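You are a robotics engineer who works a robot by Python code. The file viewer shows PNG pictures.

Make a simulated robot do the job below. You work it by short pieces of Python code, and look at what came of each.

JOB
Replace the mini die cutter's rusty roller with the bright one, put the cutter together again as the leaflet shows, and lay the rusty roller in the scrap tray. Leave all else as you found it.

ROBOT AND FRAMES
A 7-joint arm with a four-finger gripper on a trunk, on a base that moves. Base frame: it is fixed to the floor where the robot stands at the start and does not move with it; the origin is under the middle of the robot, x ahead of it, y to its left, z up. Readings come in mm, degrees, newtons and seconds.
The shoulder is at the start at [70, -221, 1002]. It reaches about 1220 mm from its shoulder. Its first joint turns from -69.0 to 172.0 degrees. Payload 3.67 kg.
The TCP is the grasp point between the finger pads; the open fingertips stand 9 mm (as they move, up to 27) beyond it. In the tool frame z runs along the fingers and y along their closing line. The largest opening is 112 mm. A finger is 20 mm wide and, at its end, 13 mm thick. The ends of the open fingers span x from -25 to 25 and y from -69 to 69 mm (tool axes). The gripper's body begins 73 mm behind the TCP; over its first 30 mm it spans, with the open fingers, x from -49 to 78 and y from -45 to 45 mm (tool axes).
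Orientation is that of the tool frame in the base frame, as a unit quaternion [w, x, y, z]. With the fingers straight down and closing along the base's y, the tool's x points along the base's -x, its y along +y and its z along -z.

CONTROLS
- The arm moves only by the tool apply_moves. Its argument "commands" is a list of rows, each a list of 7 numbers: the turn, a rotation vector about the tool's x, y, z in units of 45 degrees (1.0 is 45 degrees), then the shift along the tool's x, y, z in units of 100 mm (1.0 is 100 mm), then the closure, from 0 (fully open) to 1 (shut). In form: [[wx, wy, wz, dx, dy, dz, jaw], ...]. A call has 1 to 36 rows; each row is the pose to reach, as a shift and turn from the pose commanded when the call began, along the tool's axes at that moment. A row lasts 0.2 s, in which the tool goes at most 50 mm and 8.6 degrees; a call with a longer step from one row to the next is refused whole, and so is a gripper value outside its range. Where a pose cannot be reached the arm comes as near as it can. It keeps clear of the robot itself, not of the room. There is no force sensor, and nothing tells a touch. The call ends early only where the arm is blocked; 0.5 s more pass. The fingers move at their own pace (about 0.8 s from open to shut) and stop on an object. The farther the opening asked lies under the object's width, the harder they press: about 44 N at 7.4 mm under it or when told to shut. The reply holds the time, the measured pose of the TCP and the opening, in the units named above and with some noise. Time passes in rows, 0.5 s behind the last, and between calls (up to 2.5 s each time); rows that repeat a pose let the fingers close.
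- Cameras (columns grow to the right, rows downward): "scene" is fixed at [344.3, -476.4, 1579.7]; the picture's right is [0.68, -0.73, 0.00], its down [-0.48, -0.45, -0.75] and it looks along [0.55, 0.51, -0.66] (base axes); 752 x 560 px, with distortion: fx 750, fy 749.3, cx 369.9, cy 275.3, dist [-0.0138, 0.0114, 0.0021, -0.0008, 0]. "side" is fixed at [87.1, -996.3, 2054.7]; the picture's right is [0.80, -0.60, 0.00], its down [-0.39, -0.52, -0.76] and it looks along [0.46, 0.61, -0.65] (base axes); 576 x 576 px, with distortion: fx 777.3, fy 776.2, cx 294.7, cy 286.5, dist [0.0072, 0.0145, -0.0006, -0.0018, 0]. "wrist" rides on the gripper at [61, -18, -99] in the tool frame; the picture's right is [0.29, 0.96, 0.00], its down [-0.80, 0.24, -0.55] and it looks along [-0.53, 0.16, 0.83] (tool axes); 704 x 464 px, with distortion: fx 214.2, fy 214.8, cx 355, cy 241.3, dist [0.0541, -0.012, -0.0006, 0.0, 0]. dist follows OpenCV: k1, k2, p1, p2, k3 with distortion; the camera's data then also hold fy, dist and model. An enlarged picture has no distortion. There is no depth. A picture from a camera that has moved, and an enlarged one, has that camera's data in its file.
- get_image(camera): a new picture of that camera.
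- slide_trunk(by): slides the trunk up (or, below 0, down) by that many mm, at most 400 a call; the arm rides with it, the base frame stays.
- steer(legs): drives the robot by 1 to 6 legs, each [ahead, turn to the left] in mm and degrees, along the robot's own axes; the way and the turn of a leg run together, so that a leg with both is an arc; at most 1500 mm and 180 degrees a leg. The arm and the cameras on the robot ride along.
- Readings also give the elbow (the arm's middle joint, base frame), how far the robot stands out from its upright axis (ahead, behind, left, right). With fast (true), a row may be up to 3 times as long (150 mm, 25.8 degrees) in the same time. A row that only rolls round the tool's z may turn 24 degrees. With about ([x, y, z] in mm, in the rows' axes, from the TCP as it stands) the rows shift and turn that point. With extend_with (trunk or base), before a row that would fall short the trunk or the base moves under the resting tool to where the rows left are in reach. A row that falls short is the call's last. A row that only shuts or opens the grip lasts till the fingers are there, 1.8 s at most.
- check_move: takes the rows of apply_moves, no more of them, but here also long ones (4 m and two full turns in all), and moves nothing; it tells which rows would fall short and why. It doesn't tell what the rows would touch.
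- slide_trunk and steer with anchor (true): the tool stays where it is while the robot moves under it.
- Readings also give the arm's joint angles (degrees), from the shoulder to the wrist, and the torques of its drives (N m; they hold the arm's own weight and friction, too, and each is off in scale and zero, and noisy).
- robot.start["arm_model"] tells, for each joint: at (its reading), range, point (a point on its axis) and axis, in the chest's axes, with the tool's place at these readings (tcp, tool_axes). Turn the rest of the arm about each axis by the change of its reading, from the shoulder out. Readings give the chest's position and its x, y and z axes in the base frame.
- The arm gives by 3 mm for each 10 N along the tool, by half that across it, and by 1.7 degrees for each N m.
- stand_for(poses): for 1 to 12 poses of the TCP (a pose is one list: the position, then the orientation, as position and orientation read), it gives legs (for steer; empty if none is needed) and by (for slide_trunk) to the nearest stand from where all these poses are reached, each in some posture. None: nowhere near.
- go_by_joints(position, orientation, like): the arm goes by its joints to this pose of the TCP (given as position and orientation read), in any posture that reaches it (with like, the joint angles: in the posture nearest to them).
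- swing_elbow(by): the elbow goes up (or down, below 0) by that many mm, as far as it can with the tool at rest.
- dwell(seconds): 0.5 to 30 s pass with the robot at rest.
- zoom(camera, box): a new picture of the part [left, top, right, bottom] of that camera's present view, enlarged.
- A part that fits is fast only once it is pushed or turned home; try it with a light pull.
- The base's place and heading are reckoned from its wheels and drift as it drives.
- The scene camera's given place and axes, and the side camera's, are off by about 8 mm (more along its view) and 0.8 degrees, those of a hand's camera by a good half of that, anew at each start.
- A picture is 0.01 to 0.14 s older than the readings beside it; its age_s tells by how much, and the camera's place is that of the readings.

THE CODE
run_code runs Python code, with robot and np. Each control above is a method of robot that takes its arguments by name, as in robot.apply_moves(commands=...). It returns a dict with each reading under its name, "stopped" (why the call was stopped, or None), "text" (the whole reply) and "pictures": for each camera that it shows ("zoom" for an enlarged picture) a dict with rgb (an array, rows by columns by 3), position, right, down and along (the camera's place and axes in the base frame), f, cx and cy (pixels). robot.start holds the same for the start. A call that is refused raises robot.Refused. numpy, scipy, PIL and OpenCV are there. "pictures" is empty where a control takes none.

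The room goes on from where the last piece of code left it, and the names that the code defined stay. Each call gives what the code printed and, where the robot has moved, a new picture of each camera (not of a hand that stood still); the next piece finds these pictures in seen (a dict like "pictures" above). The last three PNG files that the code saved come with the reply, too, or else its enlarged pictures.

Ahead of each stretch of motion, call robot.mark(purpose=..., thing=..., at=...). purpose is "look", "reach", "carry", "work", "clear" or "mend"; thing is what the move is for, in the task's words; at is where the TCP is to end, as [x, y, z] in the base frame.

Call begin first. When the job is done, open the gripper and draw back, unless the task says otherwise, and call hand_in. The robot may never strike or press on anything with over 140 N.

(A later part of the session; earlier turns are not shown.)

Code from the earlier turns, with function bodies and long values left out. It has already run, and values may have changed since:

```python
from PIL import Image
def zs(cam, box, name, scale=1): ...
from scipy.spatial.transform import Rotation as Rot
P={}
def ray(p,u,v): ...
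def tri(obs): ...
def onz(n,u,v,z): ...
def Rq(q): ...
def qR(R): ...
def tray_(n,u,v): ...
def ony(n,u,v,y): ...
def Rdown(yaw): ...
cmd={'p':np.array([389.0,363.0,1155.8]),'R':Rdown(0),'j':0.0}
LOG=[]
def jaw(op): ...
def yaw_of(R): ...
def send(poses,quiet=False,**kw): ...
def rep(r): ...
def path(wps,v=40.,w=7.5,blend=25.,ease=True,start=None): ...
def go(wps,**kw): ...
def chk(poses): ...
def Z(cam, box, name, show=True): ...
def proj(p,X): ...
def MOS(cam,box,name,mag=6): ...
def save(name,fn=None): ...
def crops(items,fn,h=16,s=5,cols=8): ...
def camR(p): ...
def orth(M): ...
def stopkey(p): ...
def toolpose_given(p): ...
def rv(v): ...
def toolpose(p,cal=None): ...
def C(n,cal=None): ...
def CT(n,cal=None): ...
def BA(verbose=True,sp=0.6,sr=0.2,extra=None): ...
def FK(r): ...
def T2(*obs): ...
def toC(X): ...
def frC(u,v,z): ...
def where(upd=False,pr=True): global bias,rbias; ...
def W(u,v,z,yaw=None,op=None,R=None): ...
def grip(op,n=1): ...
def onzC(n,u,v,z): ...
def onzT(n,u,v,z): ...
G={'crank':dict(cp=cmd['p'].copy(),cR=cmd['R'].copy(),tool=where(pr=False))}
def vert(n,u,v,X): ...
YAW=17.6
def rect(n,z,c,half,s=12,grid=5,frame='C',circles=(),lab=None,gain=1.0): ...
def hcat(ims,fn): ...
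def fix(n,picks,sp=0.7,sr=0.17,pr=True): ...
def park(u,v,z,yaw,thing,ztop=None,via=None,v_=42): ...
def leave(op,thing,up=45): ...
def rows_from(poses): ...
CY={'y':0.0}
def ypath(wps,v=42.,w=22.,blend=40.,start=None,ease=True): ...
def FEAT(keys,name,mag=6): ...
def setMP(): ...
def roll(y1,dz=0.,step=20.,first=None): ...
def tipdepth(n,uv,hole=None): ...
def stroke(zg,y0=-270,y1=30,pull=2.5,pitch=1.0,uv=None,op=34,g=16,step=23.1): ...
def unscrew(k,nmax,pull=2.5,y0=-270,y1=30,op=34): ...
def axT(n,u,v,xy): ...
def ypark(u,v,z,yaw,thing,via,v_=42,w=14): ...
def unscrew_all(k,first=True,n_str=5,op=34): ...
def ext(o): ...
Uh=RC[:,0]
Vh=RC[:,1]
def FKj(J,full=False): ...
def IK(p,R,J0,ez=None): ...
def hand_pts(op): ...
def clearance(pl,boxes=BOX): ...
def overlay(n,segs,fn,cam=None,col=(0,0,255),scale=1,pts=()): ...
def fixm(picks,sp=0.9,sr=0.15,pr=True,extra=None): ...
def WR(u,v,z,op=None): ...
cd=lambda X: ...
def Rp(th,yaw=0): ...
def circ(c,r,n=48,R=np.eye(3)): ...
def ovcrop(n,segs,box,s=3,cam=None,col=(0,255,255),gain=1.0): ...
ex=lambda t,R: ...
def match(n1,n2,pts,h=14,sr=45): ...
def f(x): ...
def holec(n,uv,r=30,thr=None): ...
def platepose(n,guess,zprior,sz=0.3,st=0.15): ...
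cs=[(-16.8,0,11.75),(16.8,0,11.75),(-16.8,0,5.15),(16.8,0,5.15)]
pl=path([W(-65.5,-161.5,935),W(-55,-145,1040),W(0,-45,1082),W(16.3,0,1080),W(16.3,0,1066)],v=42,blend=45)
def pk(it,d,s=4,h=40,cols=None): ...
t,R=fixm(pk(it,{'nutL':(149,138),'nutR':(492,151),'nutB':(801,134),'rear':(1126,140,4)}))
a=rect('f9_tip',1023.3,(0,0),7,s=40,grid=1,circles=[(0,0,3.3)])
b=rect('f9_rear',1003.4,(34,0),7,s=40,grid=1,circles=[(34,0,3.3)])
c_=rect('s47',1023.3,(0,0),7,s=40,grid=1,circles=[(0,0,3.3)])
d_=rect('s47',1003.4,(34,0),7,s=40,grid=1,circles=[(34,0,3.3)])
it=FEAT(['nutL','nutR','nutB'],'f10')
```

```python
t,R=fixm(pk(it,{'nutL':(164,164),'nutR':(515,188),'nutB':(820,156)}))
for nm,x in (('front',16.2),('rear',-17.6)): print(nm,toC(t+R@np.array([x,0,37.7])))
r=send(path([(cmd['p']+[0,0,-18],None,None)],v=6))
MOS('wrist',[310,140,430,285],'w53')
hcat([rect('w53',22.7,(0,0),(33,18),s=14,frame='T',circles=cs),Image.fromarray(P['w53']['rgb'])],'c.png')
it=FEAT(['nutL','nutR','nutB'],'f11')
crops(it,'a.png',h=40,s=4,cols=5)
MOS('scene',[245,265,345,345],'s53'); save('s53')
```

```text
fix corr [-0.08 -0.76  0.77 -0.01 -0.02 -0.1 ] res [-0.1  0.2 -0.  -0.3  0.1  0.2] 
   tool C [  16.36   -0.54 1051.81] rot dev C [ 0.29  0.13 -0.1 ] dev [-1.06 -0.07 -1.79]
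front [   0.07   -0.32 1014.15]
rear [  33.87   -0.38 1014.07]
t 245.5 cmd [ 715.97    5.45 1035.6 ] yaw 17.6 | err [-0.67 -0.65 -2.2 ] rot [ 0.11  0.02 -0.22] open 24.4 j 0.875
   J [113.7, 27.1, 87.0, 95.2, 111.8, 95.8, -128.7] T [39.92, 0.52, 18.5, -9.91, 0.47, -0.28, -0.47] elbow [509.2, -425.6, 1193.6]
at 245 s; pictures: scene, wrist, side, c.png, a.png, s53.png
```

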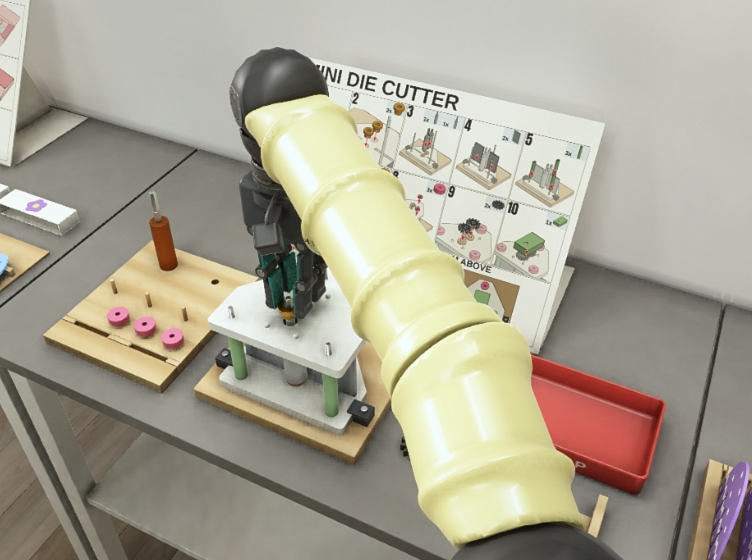

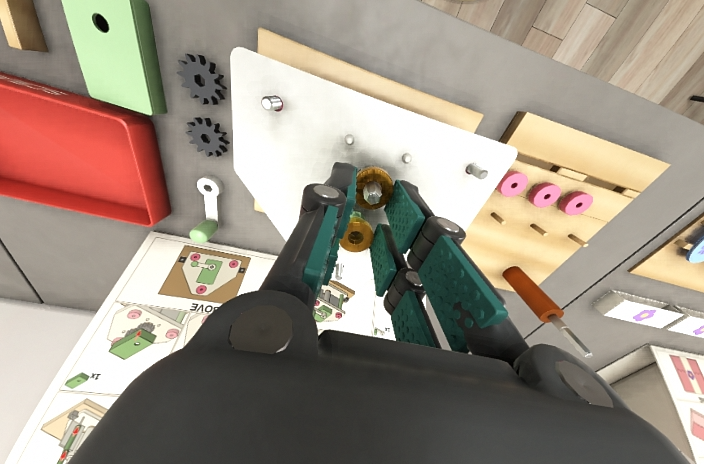

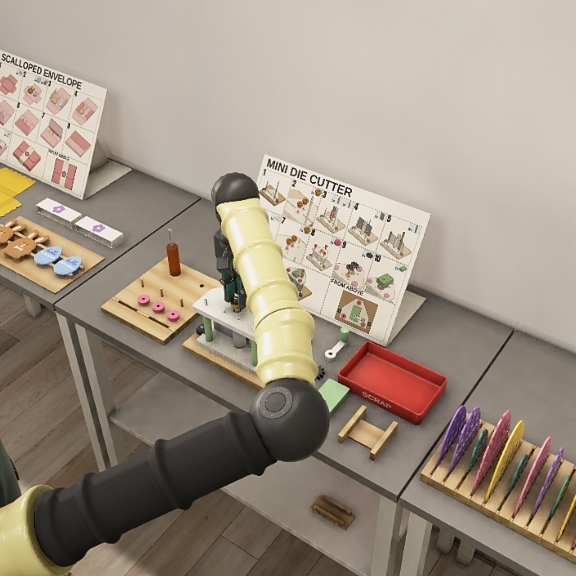

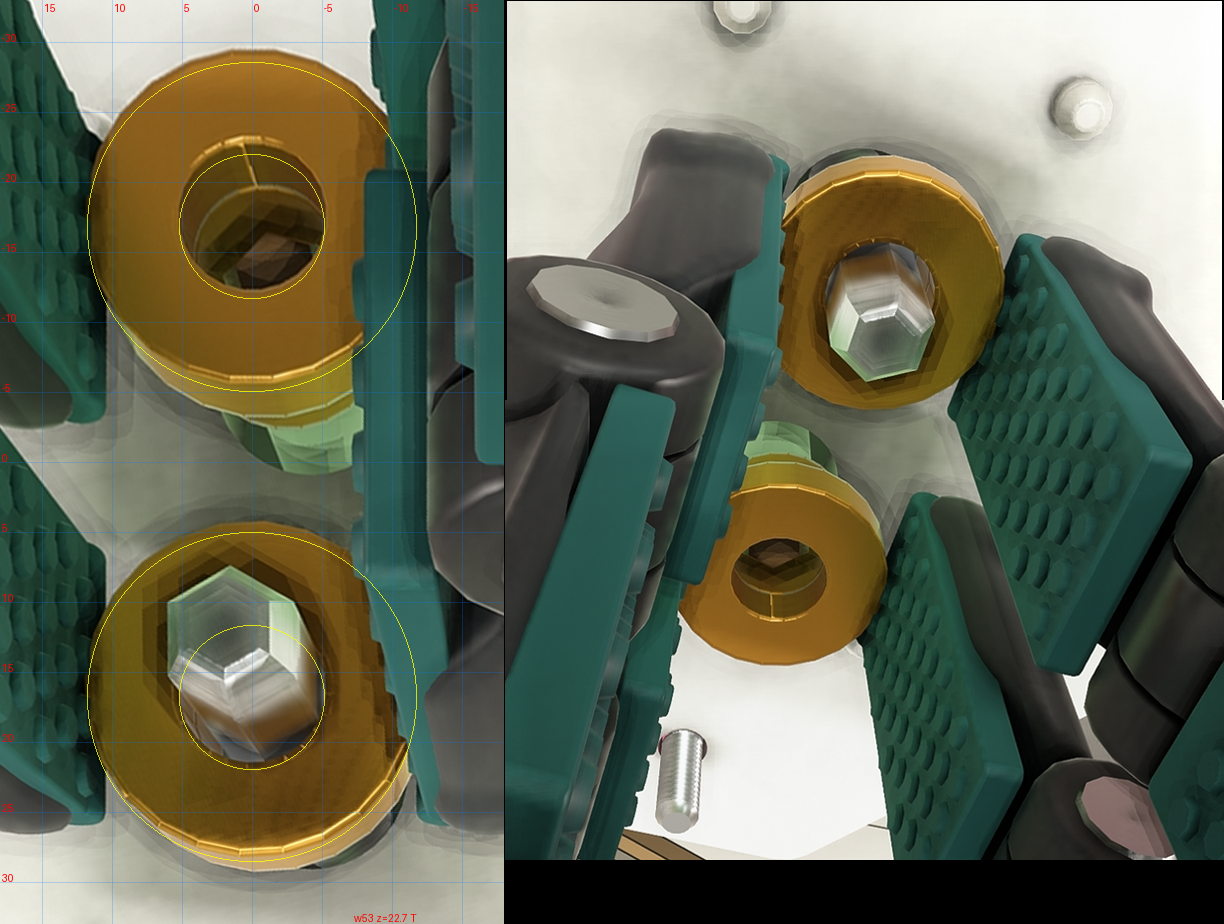

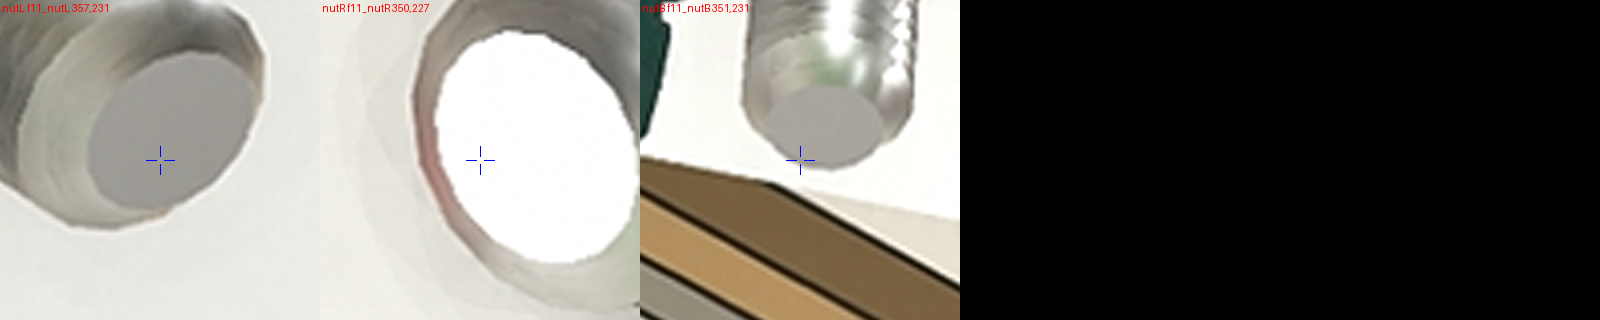

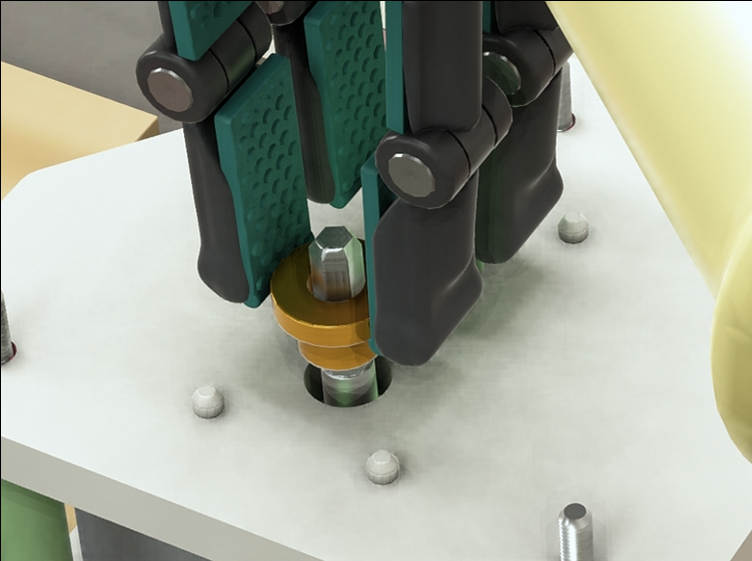

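```python
t,R=fixm(pk(it,{'nutL':(172,132),'nutR':(538,147),'nutB':(825,128)}))
for nm,x in (('front',16.2),('rear',-17.6)): print(nm,toC(t+R@np.array([x,0,37.7])))
a=rect('s47',987,(0,0),12,s=25,grid=1,circles=[(0,0,8.2)])
b=rect('s47',987,(34,0),12,s=25,grid=1,circles=[(34,0,8.2)])
hcat([a,b],'a.png')
```

```text
fix corr [ 0.64 -0.54  1.28 -0.01 -0.03 -0.03] res [-0.1  0.1 -0.1 -0.1  0.1  0.2] 
   tool C [  15.72    0.28 1034.09] rot dev C [ 0.24  0.14 -0.06] dev [-1.91  0.52 -1.51]
front [ -0.57   0.45 996.43]
rear [ 33.23   0.42 996.35]
at 245 s; pictures: a.png
```

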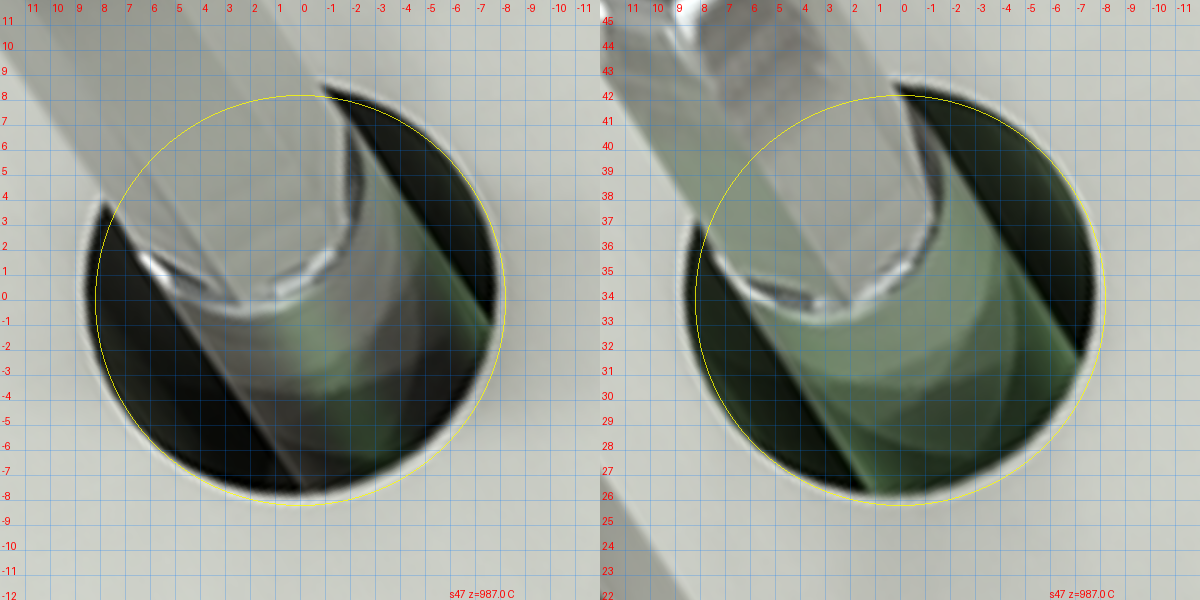

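```python
p0=cmd['p']+0.8*Uh+[0,0,-2]
r=send(path([(p0,None,None),(p0+[0,0,-6],None,None)],v=3,ease=False))
MOS('wrist',[310,140,430,285],'w54')
hcat([rect('w54',22.7,(0,0),(33,18),s=14,frame='T',circles=cs),Image.fromarray(P['w54']['rgb'])],'c.png')
it=FEAT(['nutL','nutR','nutB'],'f12')
crops(it,'a.png',h=40,s=4,cols=5)
MOS('scene',[245,265,345,345],'s54'); save('s54')
```

```text
t 246.4 cmd [ 716.73    5.7  1027.6 ] yaw 17.6 | err [-0.43 -0.5  -2.  ] rot [ 0.21  0.15 -0.22] open 24.4 j 0.875
   J [113.2, 27.2, 86.7, 95.4, 111.4, 95.3, -128.8] T [40.62, -0.17, 18.18, -11.0, 0.37, -0.24, -0.55] elbow [513.3, -425.6, 1188.0]
at 246 s; pictures: scene, wrist, side, c.png, a.png, s54.png
```

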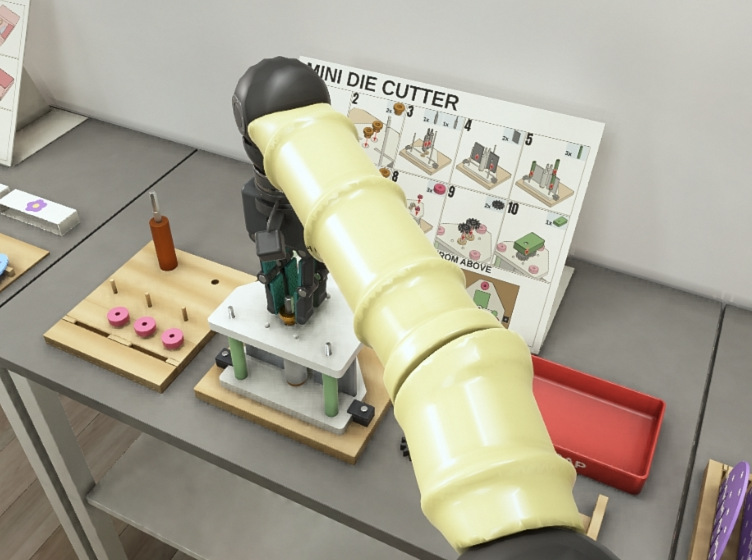

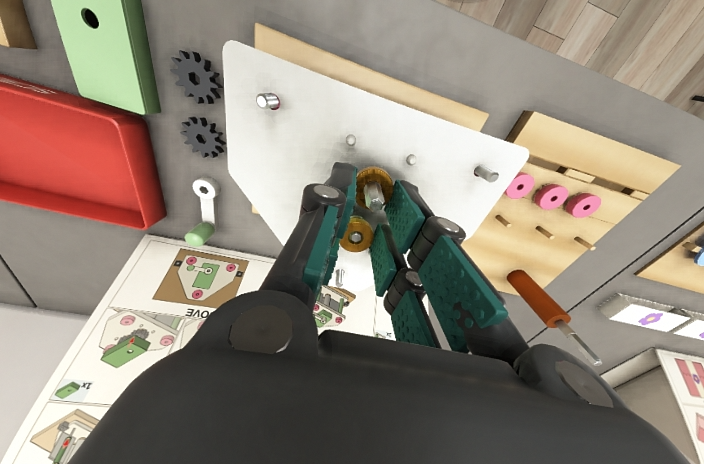

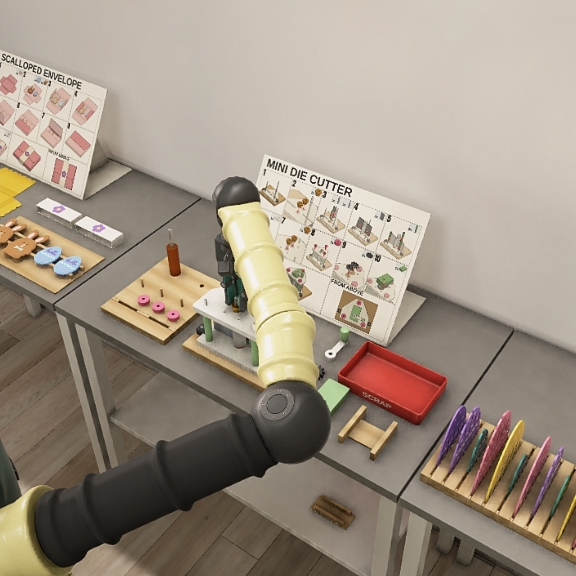

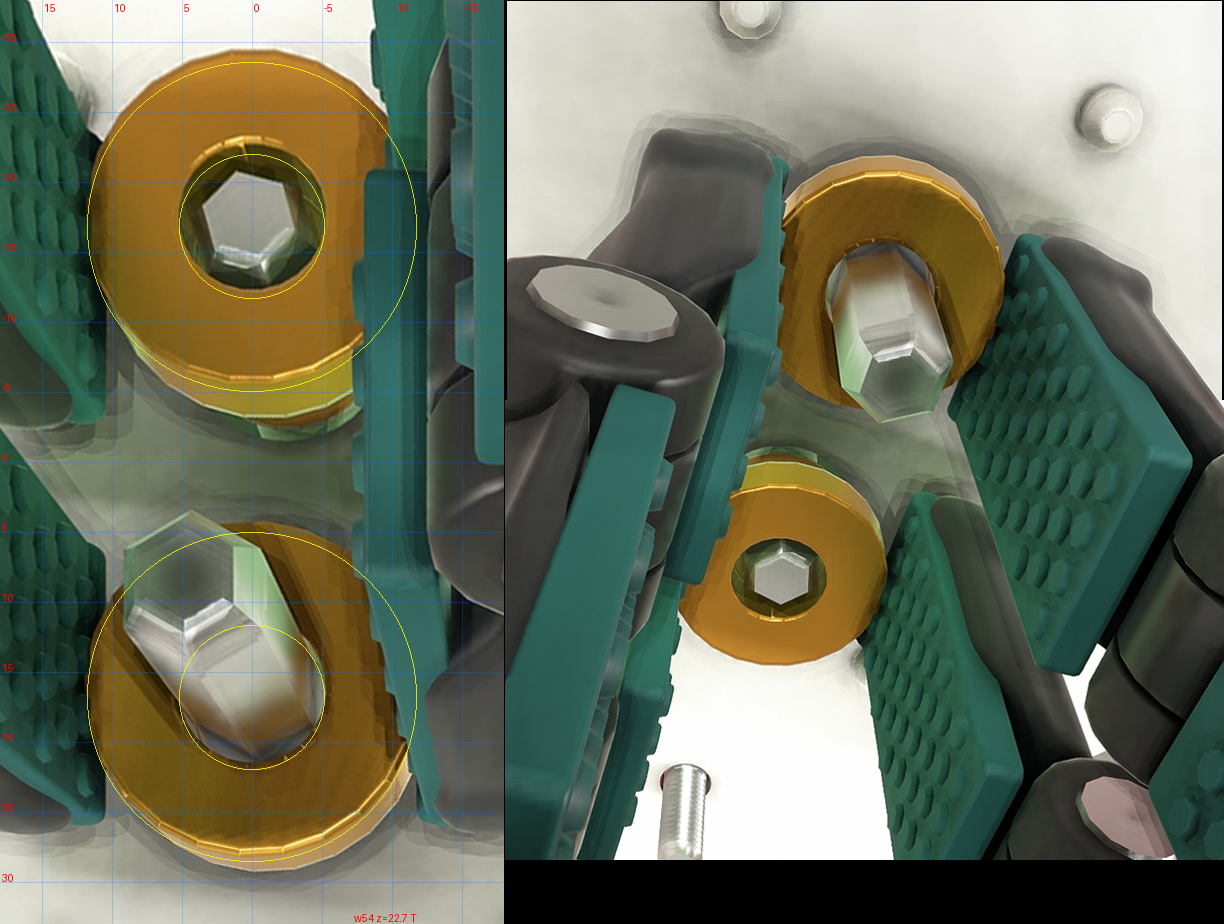

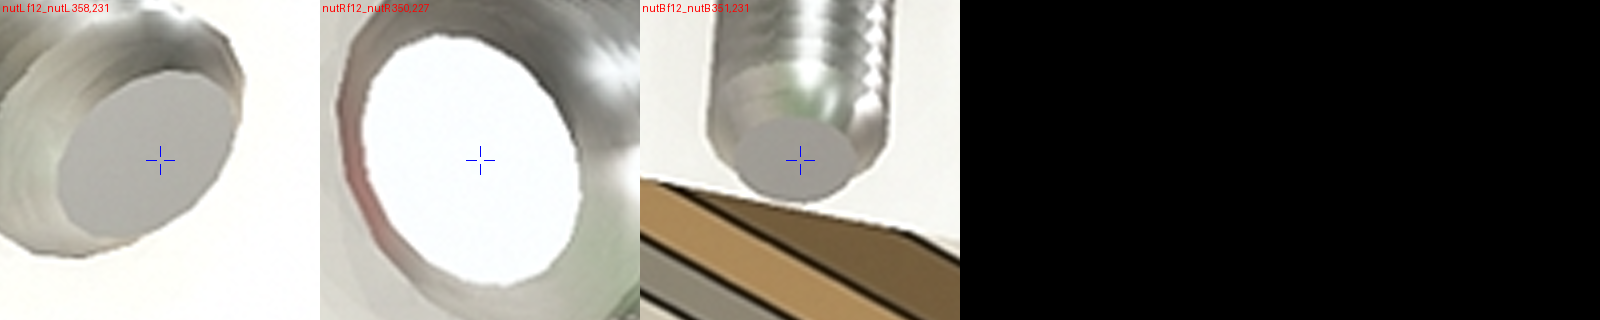

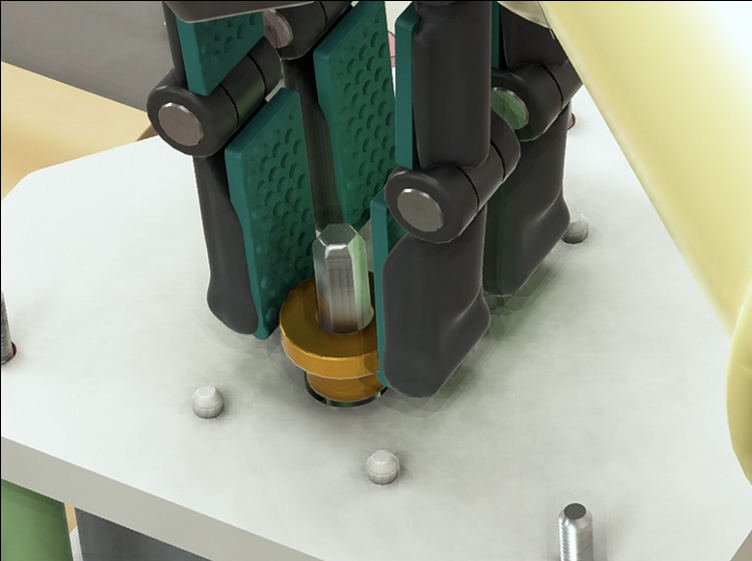

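```python
t,R=fixm(pk(it,{'nutL':(146,155),'nutR':(471,161),'nutB':(796,160)}))
for nm,x in (('front',16.2),('rear',-17.6)): print(nm,toC(t+R@np.array([x,0,37.7])))
```

```text
fix corr [-0.07  0.14  0.14  0.01  0.04 -0.03] res [ 0.1  0.1 -0.   0.1 -0.2 -0.2] 
   tool C [  17.01   -0.26 1025.45] rot dev C [ 0.29  0.21 -0.08] dev [-1.29  0.16 -2.15]
front [  0.68  -0.04 987.81]
rear [ 34.48  -0.09 987.69]
at 246 s; pictures: none, as the robot has not moved
```

```python
robot.mark(purpose='work',thing='upper bushes',at=[float(x) for x in frC(16.8,0.2,1014.5)])
p0=cmd['p']-0.1*Uh+0.3*Vh+[0,0,-1.0]
r=send(path([(p0,None,None),(p0+[0,0,-5],None,None)],v=2,ease=False))
MOS('wrist',[310,140,430,285],'w55')
hcat([rect('w55',22.7,(0,0),(33,18),s=14,frame='T',circles=cs),Image.fromarray(P['w55']['rgb'])],'c.png')
it=FEAT(['nutL','nutR','nutB'],'f13')
crops(it,'a.png',h=40,s=4,cols=5)
MOS('scene',[245,265,345,345],'s55'); save('s55')
```

```text
t 247.4 cmd [ 716.54    5.95 1021.6 ] yaw 17.6 | err [-1.24 -0.95 -1.7 ] rot [ 0.1   0.13 -0.22] open 24.4 j 0.875
   J [112.9, 27.3, 86.5, 95.8, 111.1, 94.9, -128.6] T [40.58, -0.56, 18.01, -10.46, 0.32, -0.2, -0.45] elbow [513.2, -428.1, 1189.0]
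at 247 s; pictures: scene, wrist, side, c.png, a.png, s55.png
```

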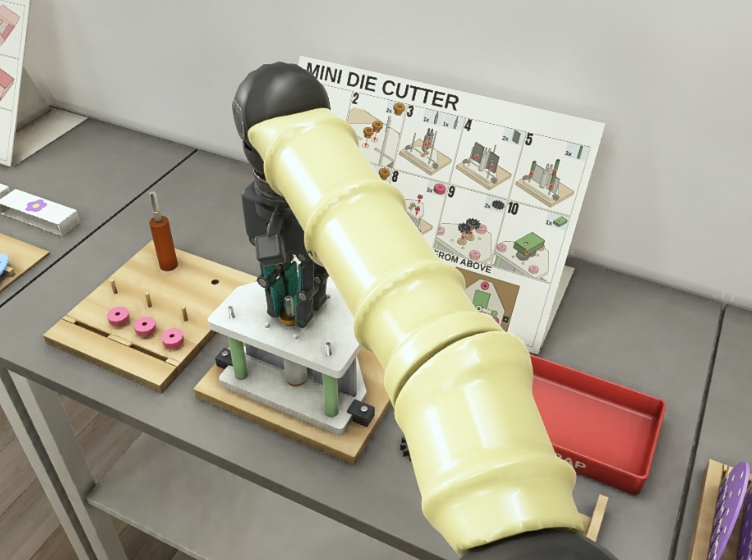

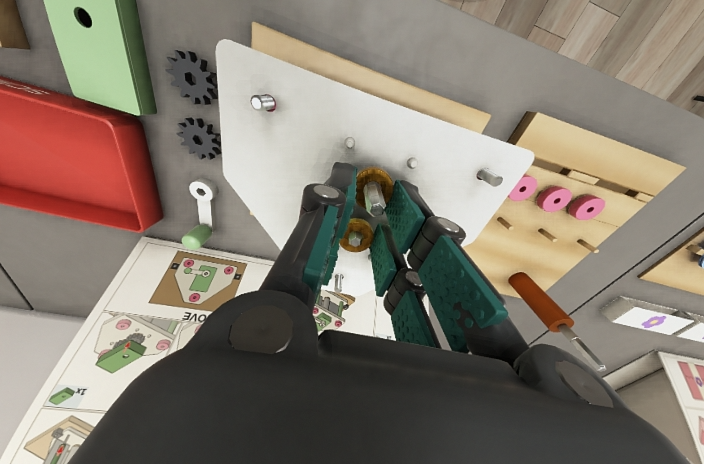

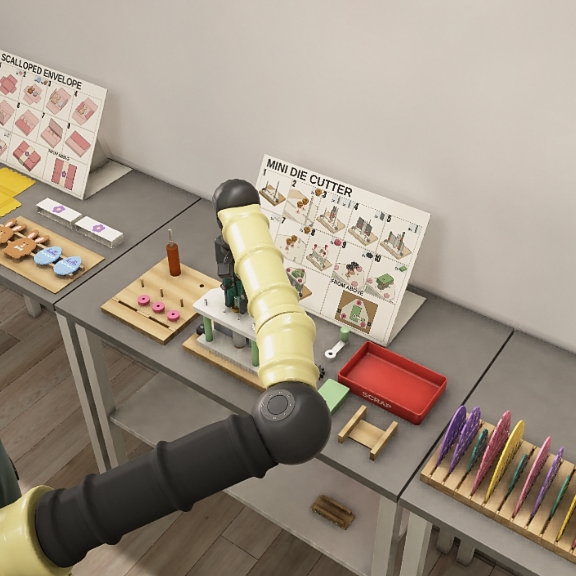

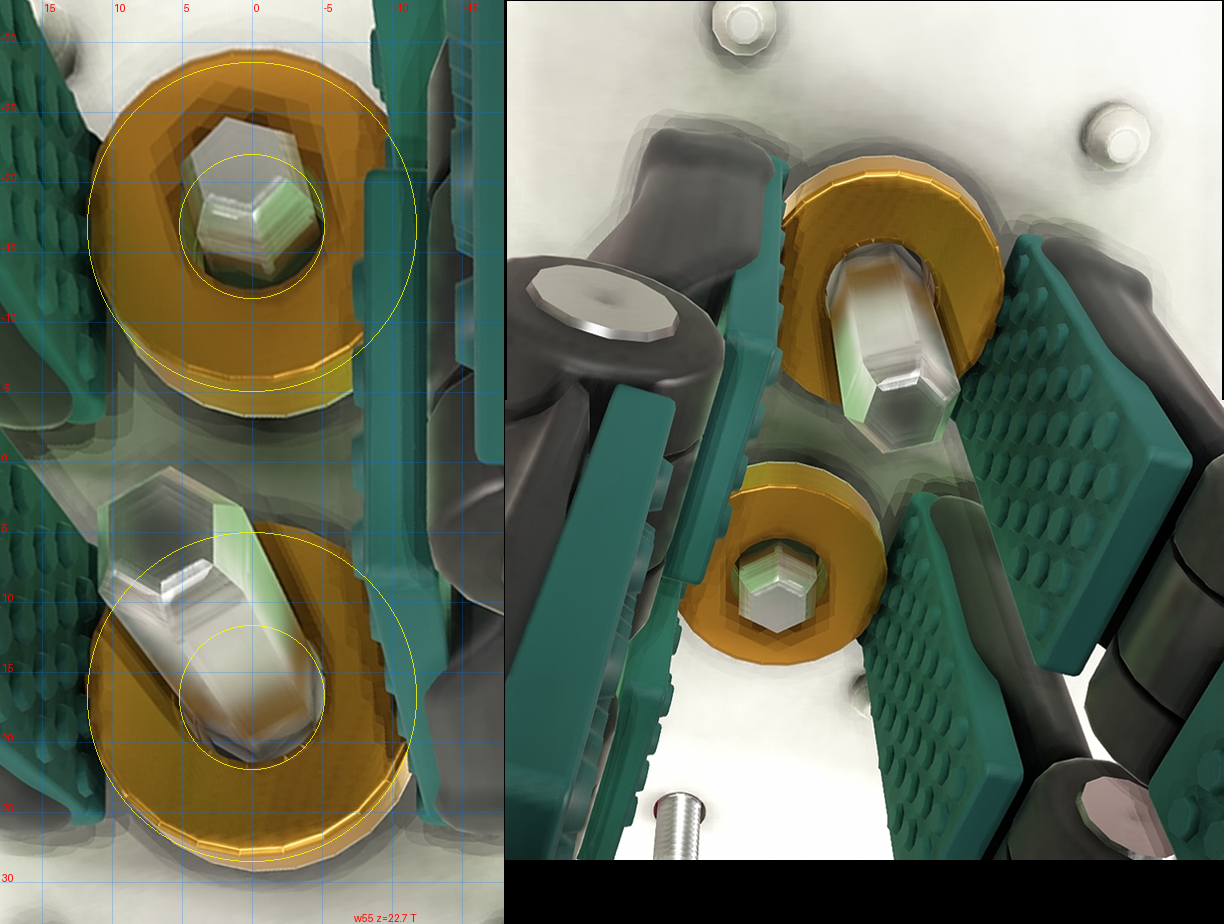

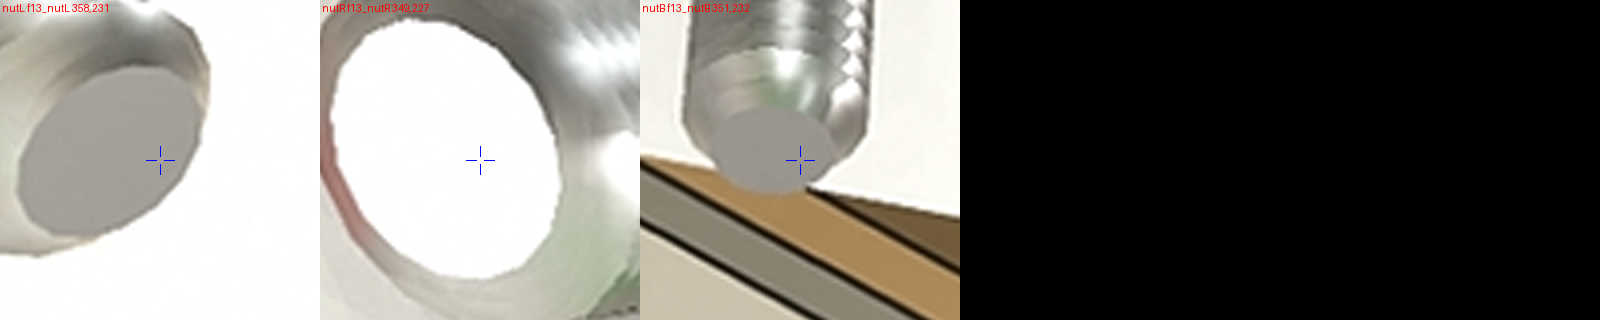

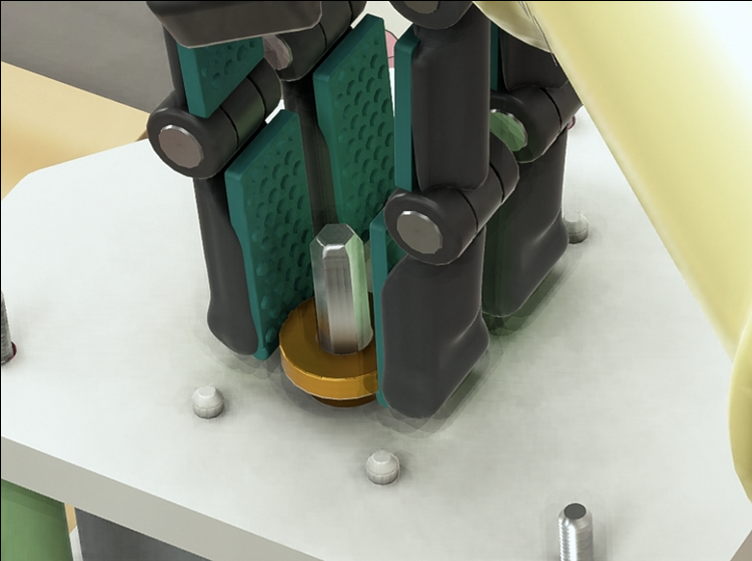

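```python
t,R=fixm(pk(it,{'nutL':(110,153),'nutR':(446,150),'nutB':(774,151)}))
r=send(path([(cmd['p']+[0,0,-8.5],None,None)],v=3,ease=False))
MOS('wrist',[310,140,430,285],'w56')
hcat([rect('w56',22.7,(0,0),(33,18),s=14,frame='T',circles=cs),Image.fromarray(P['w56']['rgb'])],'c.png')
it=FEAT(['nutL','nutR','nutB'],'f14')
crops(it,'a.png',h=40,s=4,cols=5)
MOS('scene',[245,265,345,345],'s56'); save('s56')
```

```text
fix corr [-0.34  0.73  0.39  0.01  0.11  0.06] res [ 0.3 -0.  -0.1  0.3 -0.2 -0.4] 
   tool C [  16.37    0.22 1020.18] rot dev C [ 0.19  0.15 -0.09] dev [-1.86  0.15 -1.42]
t 248.3 cmd [ 716.54    5.95 1013.1 ] yaw 17.6 | err [-1.14  1.05  2.2 ] rot [ 0.   -0.   -0.22] open 24.4 j 0.875
   J [112.7, 27.3, 86.3, 96.1, 110.8, 94.5, -128.5] T [35.11, -1.08, 14.69, -8.65, 0.58, -0.14, -0.55] elbow [512.1, -427.5, 1184.6]
at 248 s; pictures: scene, wrist, side, c.png, a.png, s56.png
```

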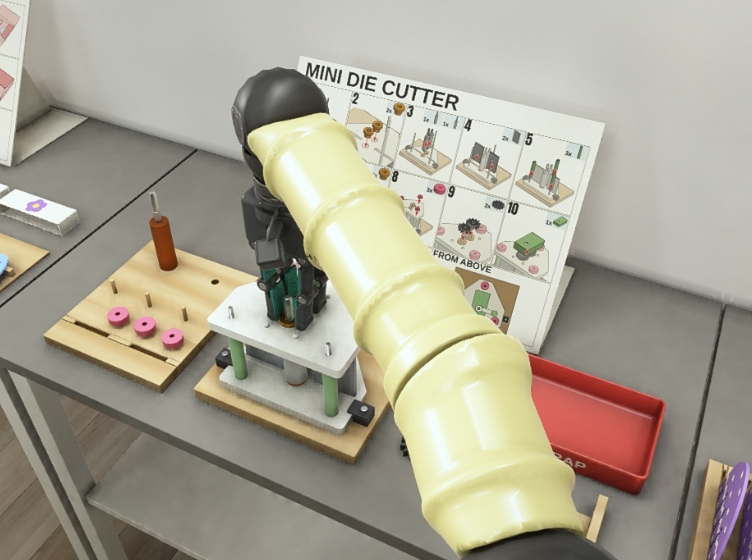

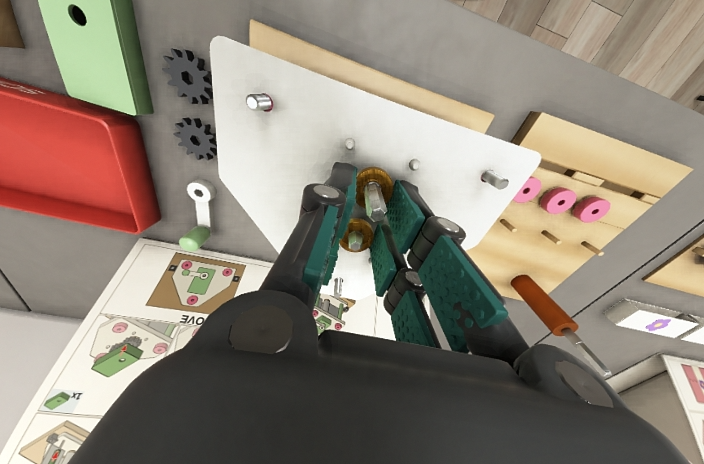

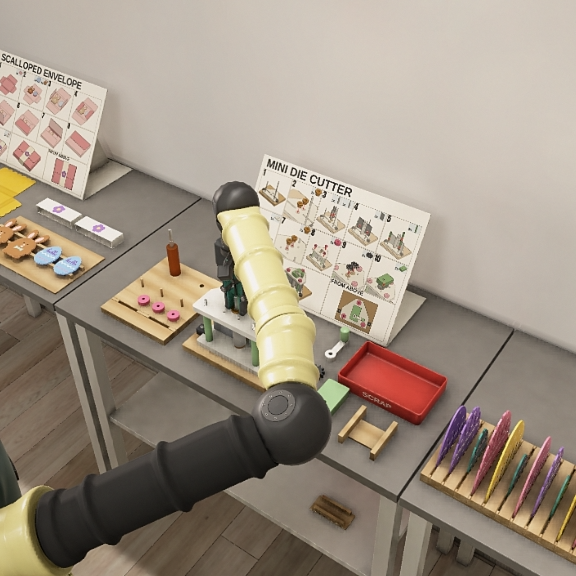

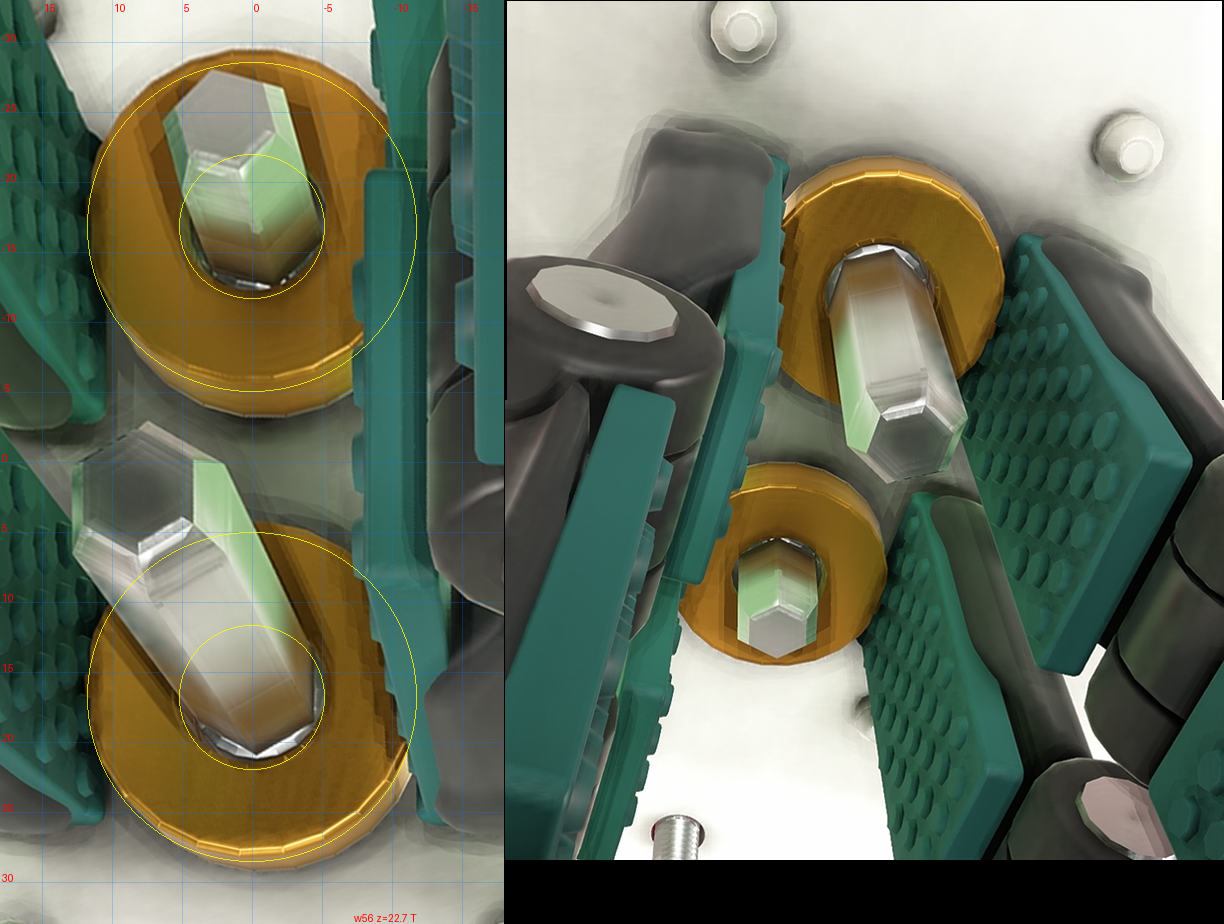

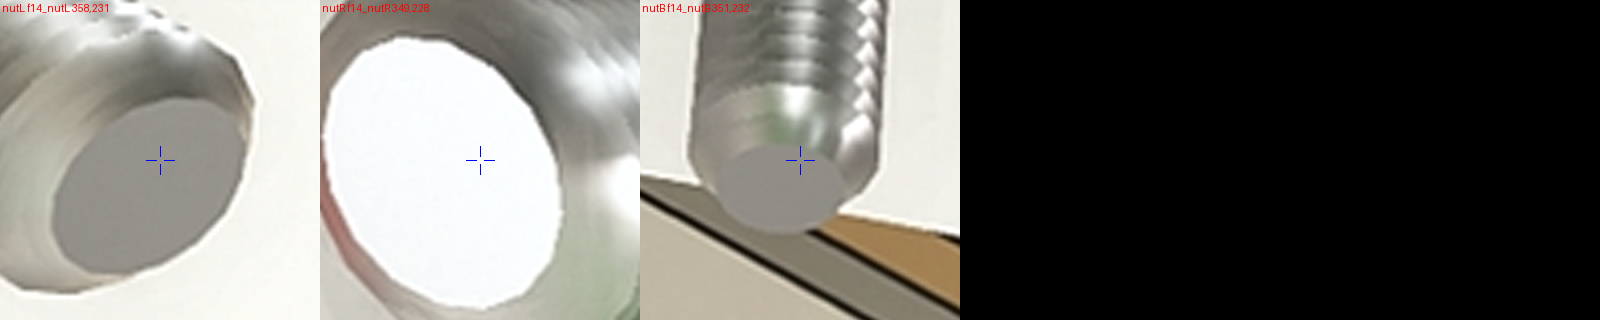

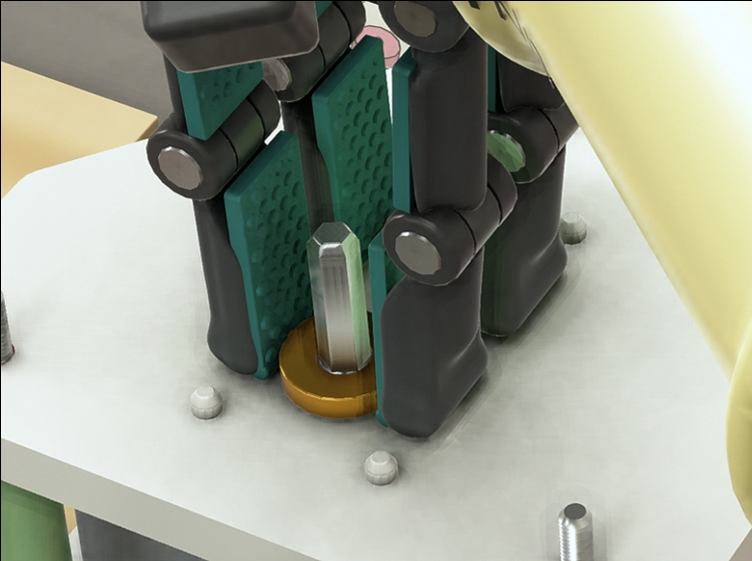

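```python
t,R=fixm(pk(it,{'nutL':(149,186),'nutR':(442,174),'nutB':(782,190)}))
for i in range(8,47):
    l=LOG[i]; r=l['r']
    e=Rot.from_matrix(Rq(r['orientation'])@l['cR'].T).as_rotvec(degrees=True)
    print(i,r['clock'],toC(l['cp']).round(1),'yaw %.0f'%(yaw_of(l['cR'])-YAW),'J7',r['joint angles'][6],'T1',r['joint torques'][0],'T7',r['joint torques'][6],'op',r['opening'],'ez %.2f'%e[2],'dz %.1f'%(r['position'][2]-l['cp'][2]))
MOS('scene',[95,295,200,360],'s57')
im=rect('s57',889.3,(-8,222),(22,66),s=11,circles=[(-8,v,r_) for v in (178,222,266) for r_ in (14,3.4)]); im.save('a.png')
print({k:toC(G[k]['park'][0]) for k in ('nutR','nutL','nutB')})
```

```text
fix corr [-0.48  0.28 -0.76 -0.01  0.1   0.04] res [ 0.2  0.  -0.1  0.2 -0.1 -0.4] 
   tool C [  16.61    0.38 1015.34] rot dev C [ 0.07  0.11 -0.09] dev [-1.68  0.38  2.24]
8 18.0 [  18.7   -0.5 1065.2] yaw 0 J7 -129.3 T1 39.32 T7 -0.52 op 50.1 ez -0.11 dz -0.3
9 20.7 [  -4.7 -228.   888. ] yaw 0 J7 -145.1 T1 35.47 T7 -0.58 op 50.1 ez -0.11 dz 0.1
10 24.5 [   0.8   -0.2 1058. ] yaw 0 J7 -128.1 T1 38.44 T7 -0.46 op 47.9 ez -0.11 dz -0.3
11 26.5 [   0.2   -0.5 1020.6] yaw 0 J7 -127.1 T1 38.8 T7 -0.57 op 34.1 ez -0.11 dz -0.8
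12 27.8 [   0.2   -0.5 1062.6] yaw 0 J7 -128.0 T1 38.42 T7 -0.51 op 34.1 ez -0.11 dz 1.5
13 30.5 [  45.5 -163.1  888.3] yaw 0 J7 -142.4 T1 41.81 T7 -0.46 op 34.1 ez -0.11 dz -0.3
14 34.8 [  34.5   -0.4 1020.6] yaw -15 J7 -115.2 T1 39.8 T7 -0.52 op 34.1 ez -0.19 dz 0.1
15 35.7 [  34.5   -0.4 1036.6] yaw -15 J7 -115.6 T1 40.87 T7 -0.47 op 34.1 ez -0.19 dz -0.5
16 38.6 [  -7.5 -163.1  888.3] yaw 0 J7 -138.6 T1 38.06 T7 -0.45 op 34.1 ez -0.22 dz 0.8
17 43.1 [ -23.5  -62.4 1044.8] yaw 90 J7 124.2 T1 32.72 T7 -0.51 op 39.5 ez -0.03 dz 1.3
18 44.5 [ -23.3  -62.  1017.2] yaw 90 J7 125.0 T1 33.15 T7 -0.52 op 23.7 ez 0.06 dz -0.5
19 46.5 [ -23.3  -62.  1017.2] yaw 150 J7 71.1 T1 35.46 T7 -0.51 op 23.7 ez -0.00 dz -0.4
20 49.4 [ -23.3  -62.  1017.2] yaw 30 J7 -159.3 T1 37.11 T7 -0.43 op 23.7 ez -0.21 dz -1.2
21 53.3 [ -23.3  -62.  1017.2] yaw 90 J7 125.7 T1 34.01 T7 -0.53 op 24.8 ez -0.35 dz -1.3
22 56.5 [ -23.3  -62.  1020.5] yaw 30 J7 -159.2 T1 42.92 T7 -0.51 op 24.2 ez 0.05 dz -2.2
23 63.4 [ -23.3  -62.  1022.2] yaw 30 J7 -159.2 T1 43.18 T7 -0.46 op 25.3 ez 0.05 dz -2.6
24 70.4 [ -23.3  -62.  1023. ] yaw 30 J7 -159.2 T1 43.14 T7 -0.48 op 24.3 ez 0.05 dz -3.5
25 77.4 [ -23.3  -62.  1023.9] yaw 30 J7 -159.0 T1 38.66 T7 -0.52 op 24.3 ez 0.05 dz 0.7
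26 78.2 [ -23.3  -62.  1037.9] yaw 30 J7 -159.2 T1 38.06 T7 -0.51 op 24.3 ez -0.31 dz 0.4
27 81.4 [ -7.6 265.7 902.3] yaw -90 J7 -22.8 T1 34.14 T7 -0.56 op 24.3 ez 0.22 dz 4.1
28 82.9 [ -7.6 265.7 945.3] yaw -90 J7 -23.9 T1 37.07 T7 -0.51 op 36.1 ez 0.22 dz -0.6
29 86.3 [ -23.8   61.7 1017. ] yaw 90 J7 128.2 T1 31.42 T7 -0.55 op 34.6 ez 0.22 dz 0.0
30 90.7 [ -23.8   61.7 1017.8] yaw 30 J7 -148.7 T1 38.43 T7 -0.44 op 23.9 ez -0.21 dz -1.7
31 97.6 [ -23.8   61.7 1018.7] yaw 30 J7 -148.6 T1 38.1 T7 -0.52 op 24.7 ez -0.47 dz -1.0
32 104.4 [ -23.8   61.7 1019.5] yaw 30 J7 -148.4 T1 38.1 T7 -0.55 op 23.7 ez -0.31 dz -0.6
33 111.3 [ -23.8   61.7 1020.3] yaw 30 J7 -148.5 T1 38.65 T7 -0.45 op 24.1 ez -0.21 dz -1.1
34 118.2 [ -23.8   61.7 1023.7] yaw 30 J7 -148.6 T1 39.09 T7 -0.43 op 26.2 ez 0.20 dz -0.5
35 119.6 [ -23.8   61.7 1037.7] yaw 30 J7 -148.8 T1 38.24 T7 -0.55 op 26.2 ez -0.06 dz -0.6
36 123.0 [ -7.7 221.4 905.1] yaw -90 J7 -23.7 T1 38.86 T7 -0.55 op 26.2 ez 0.22 dz -2.5
37 124.3 [ -7.7 221.4 945.1] yaw -90 J7 -24.8 T1 38.02 T7 -0.59 op 35.6 ez 0.22 dz 0.1
38 127.5 [  80.8   -0.2 1019.8] yaw 90 J7 117.3 T1 37.14 T7 -0.53 op 34.1 ez 0.06 dz 0.0
39 131.4 [  80.8   -0.2 1020.6] yaw 30 J7 -164.0 T1 42.46 T7 -0.47 op 24.1 ez 0.20 dz -1.2
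40 138.2 [  80.8   -0.2 1021.5] yaw 30 J7 -163.9 T1 41.75 T7 -0.42 op 24.2 ez -0.06 dz -0.5
41 145.2 [  80.8   -0.2 1022.3] yaw 30 J7 -163.7 T1 42.91 T7 -0.46 op 25.2 ez -0.21 dz -1.2
42 152.1 [  80.8   -0.2 1023.1] yaw 30 J7 -163.8 T1 43.72 T7 -0.42 op 23.6 ez 0.05 dz -0.4
43 158.9 [  80.8   -0.2 1026.5] yaw 30 J7 -163.9 T1 43.14 T7 -0.32 op 24.4 ez 0.30 dz 0.4
44 159.9 [  80.8   -0.2 1040.5] yaw 30 J7 -164.1 T1 43.58 T7 -0.46 op 24.4 ez -0.06 dz 0.4
45 163.2 [ -7.7 177.2 908.2] yaw -90 J7 -27.1 T1 38.08 T7 -0.59 op 24.4 ez 0.13 dz 0.5
46 164.5 [ -7.7 177.2 948.2] yaw -90 J7 -28.1 T1 37.2 T7 -0.5 op 36.2 ez 0.13 dz -0.5
{'nutR': array([ -7.58, 265.66, 905.5 ]), 'nutL': array([ -7.67, 221.37, 905.1 ]), 'nutB': array([ -7.74, 177.18, 908.2 ])}
at 248 s; pictures: a.png
```

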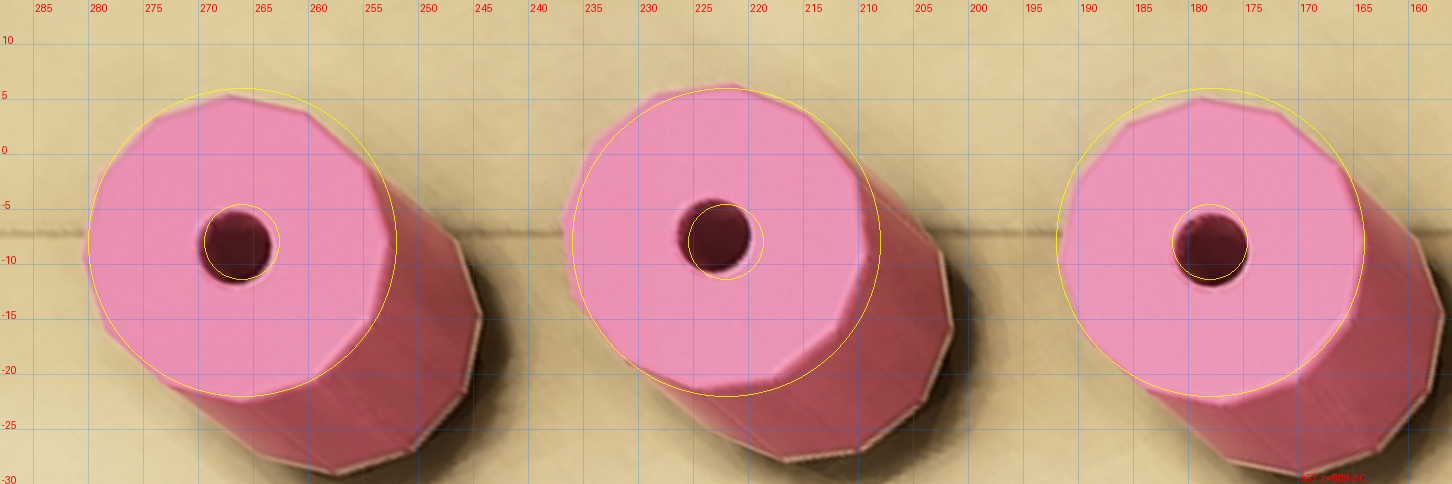

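```python
bias=np.array([-1.3,0.3,-1.6])
CY['y']=0
robot.mark(purpose='clear',thing='upper bushes',at=[float(x) for x in cmd['p']+[0,0,45]])
pa=[(cmd['p']+[0,0,3],cmd['R'],jaw(27)),(cmd['p']+[0,0,3.3],cmd['R'],jaw(32))]
pa+=path([(cmd['p']+[0,0,46],None,None)],v=25,start=pa[-1],ease=False)
pb=ypath([(12,30,1068,-8,34),(-6,150,1050,-70,36),(-8.7,177.9,985,-90,36),(-8.7,177.9,935,-90,36)],v=42,w=16,blend=45,start=(pa[-1],0))
print(clearance(pb)); t=chk(pa+pb); print(t); assert 'every row' in t
r=send(pa)
robot.mark(purpose='reach',thing='nut',at=[float(x) for x in frC(-8.7,177.9,907.8)])
r=send(pb,fast=True); CY['y']=-90
MOS('wrist',[320,160,410,240],'w58'); t,R=toolpose(P['w58']); print(toC(t))
rect('w58',935-889.3,(0,0),(20,20),s=16,frame='T',circles=[(0,0,14),(0,0,3.4)]).save('a.png')
MOS('scene',[205,255,370,385],'s58'); save('s58')
```

```text
{'cutter': (24.9, 4), 'shaft': (14.6, 0), 'table': (48.0, 8), 'board': (44.3, 8), 'oldroller': (64.9, 8)}
every row is in reach
t 249.7 cmd [ 716.54    5.95 1059.1 ] yaw 17.6 | err [-2.64 -0.55 -1.2 ] rot [ 0.13 -0.1  -0.22] open 32.1 j 0.714
   J [115.1, 26.8, 87.5, 93.9, 113.0, 97.1, -129.4] T [39.23, 0.33, 17.37, -10.62, 0.15, -0.3, -0.52] elbow [507.3, -423.6, 1206.1]
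t 251.9 cmd [638.37 167.59 936.6 ] yaw -72.4 | err [-0.57  0.11 -2.9 ] rot [ 0.07  0.09 -0.19] open 36.1 j 0.679
   J [119.9, 11.4, 73.0, 99.1, 118.1, 76.4, -27.5] T [38.36, 6.93, 17.24, -12.67, 0.39, -0.15, -0.52] elbow [522.0, -290.6, 1250.9]
[ -8.33 179.38 932.82]
at 252 s; pictures: scene, wrist, side, a.png, s58.png
```

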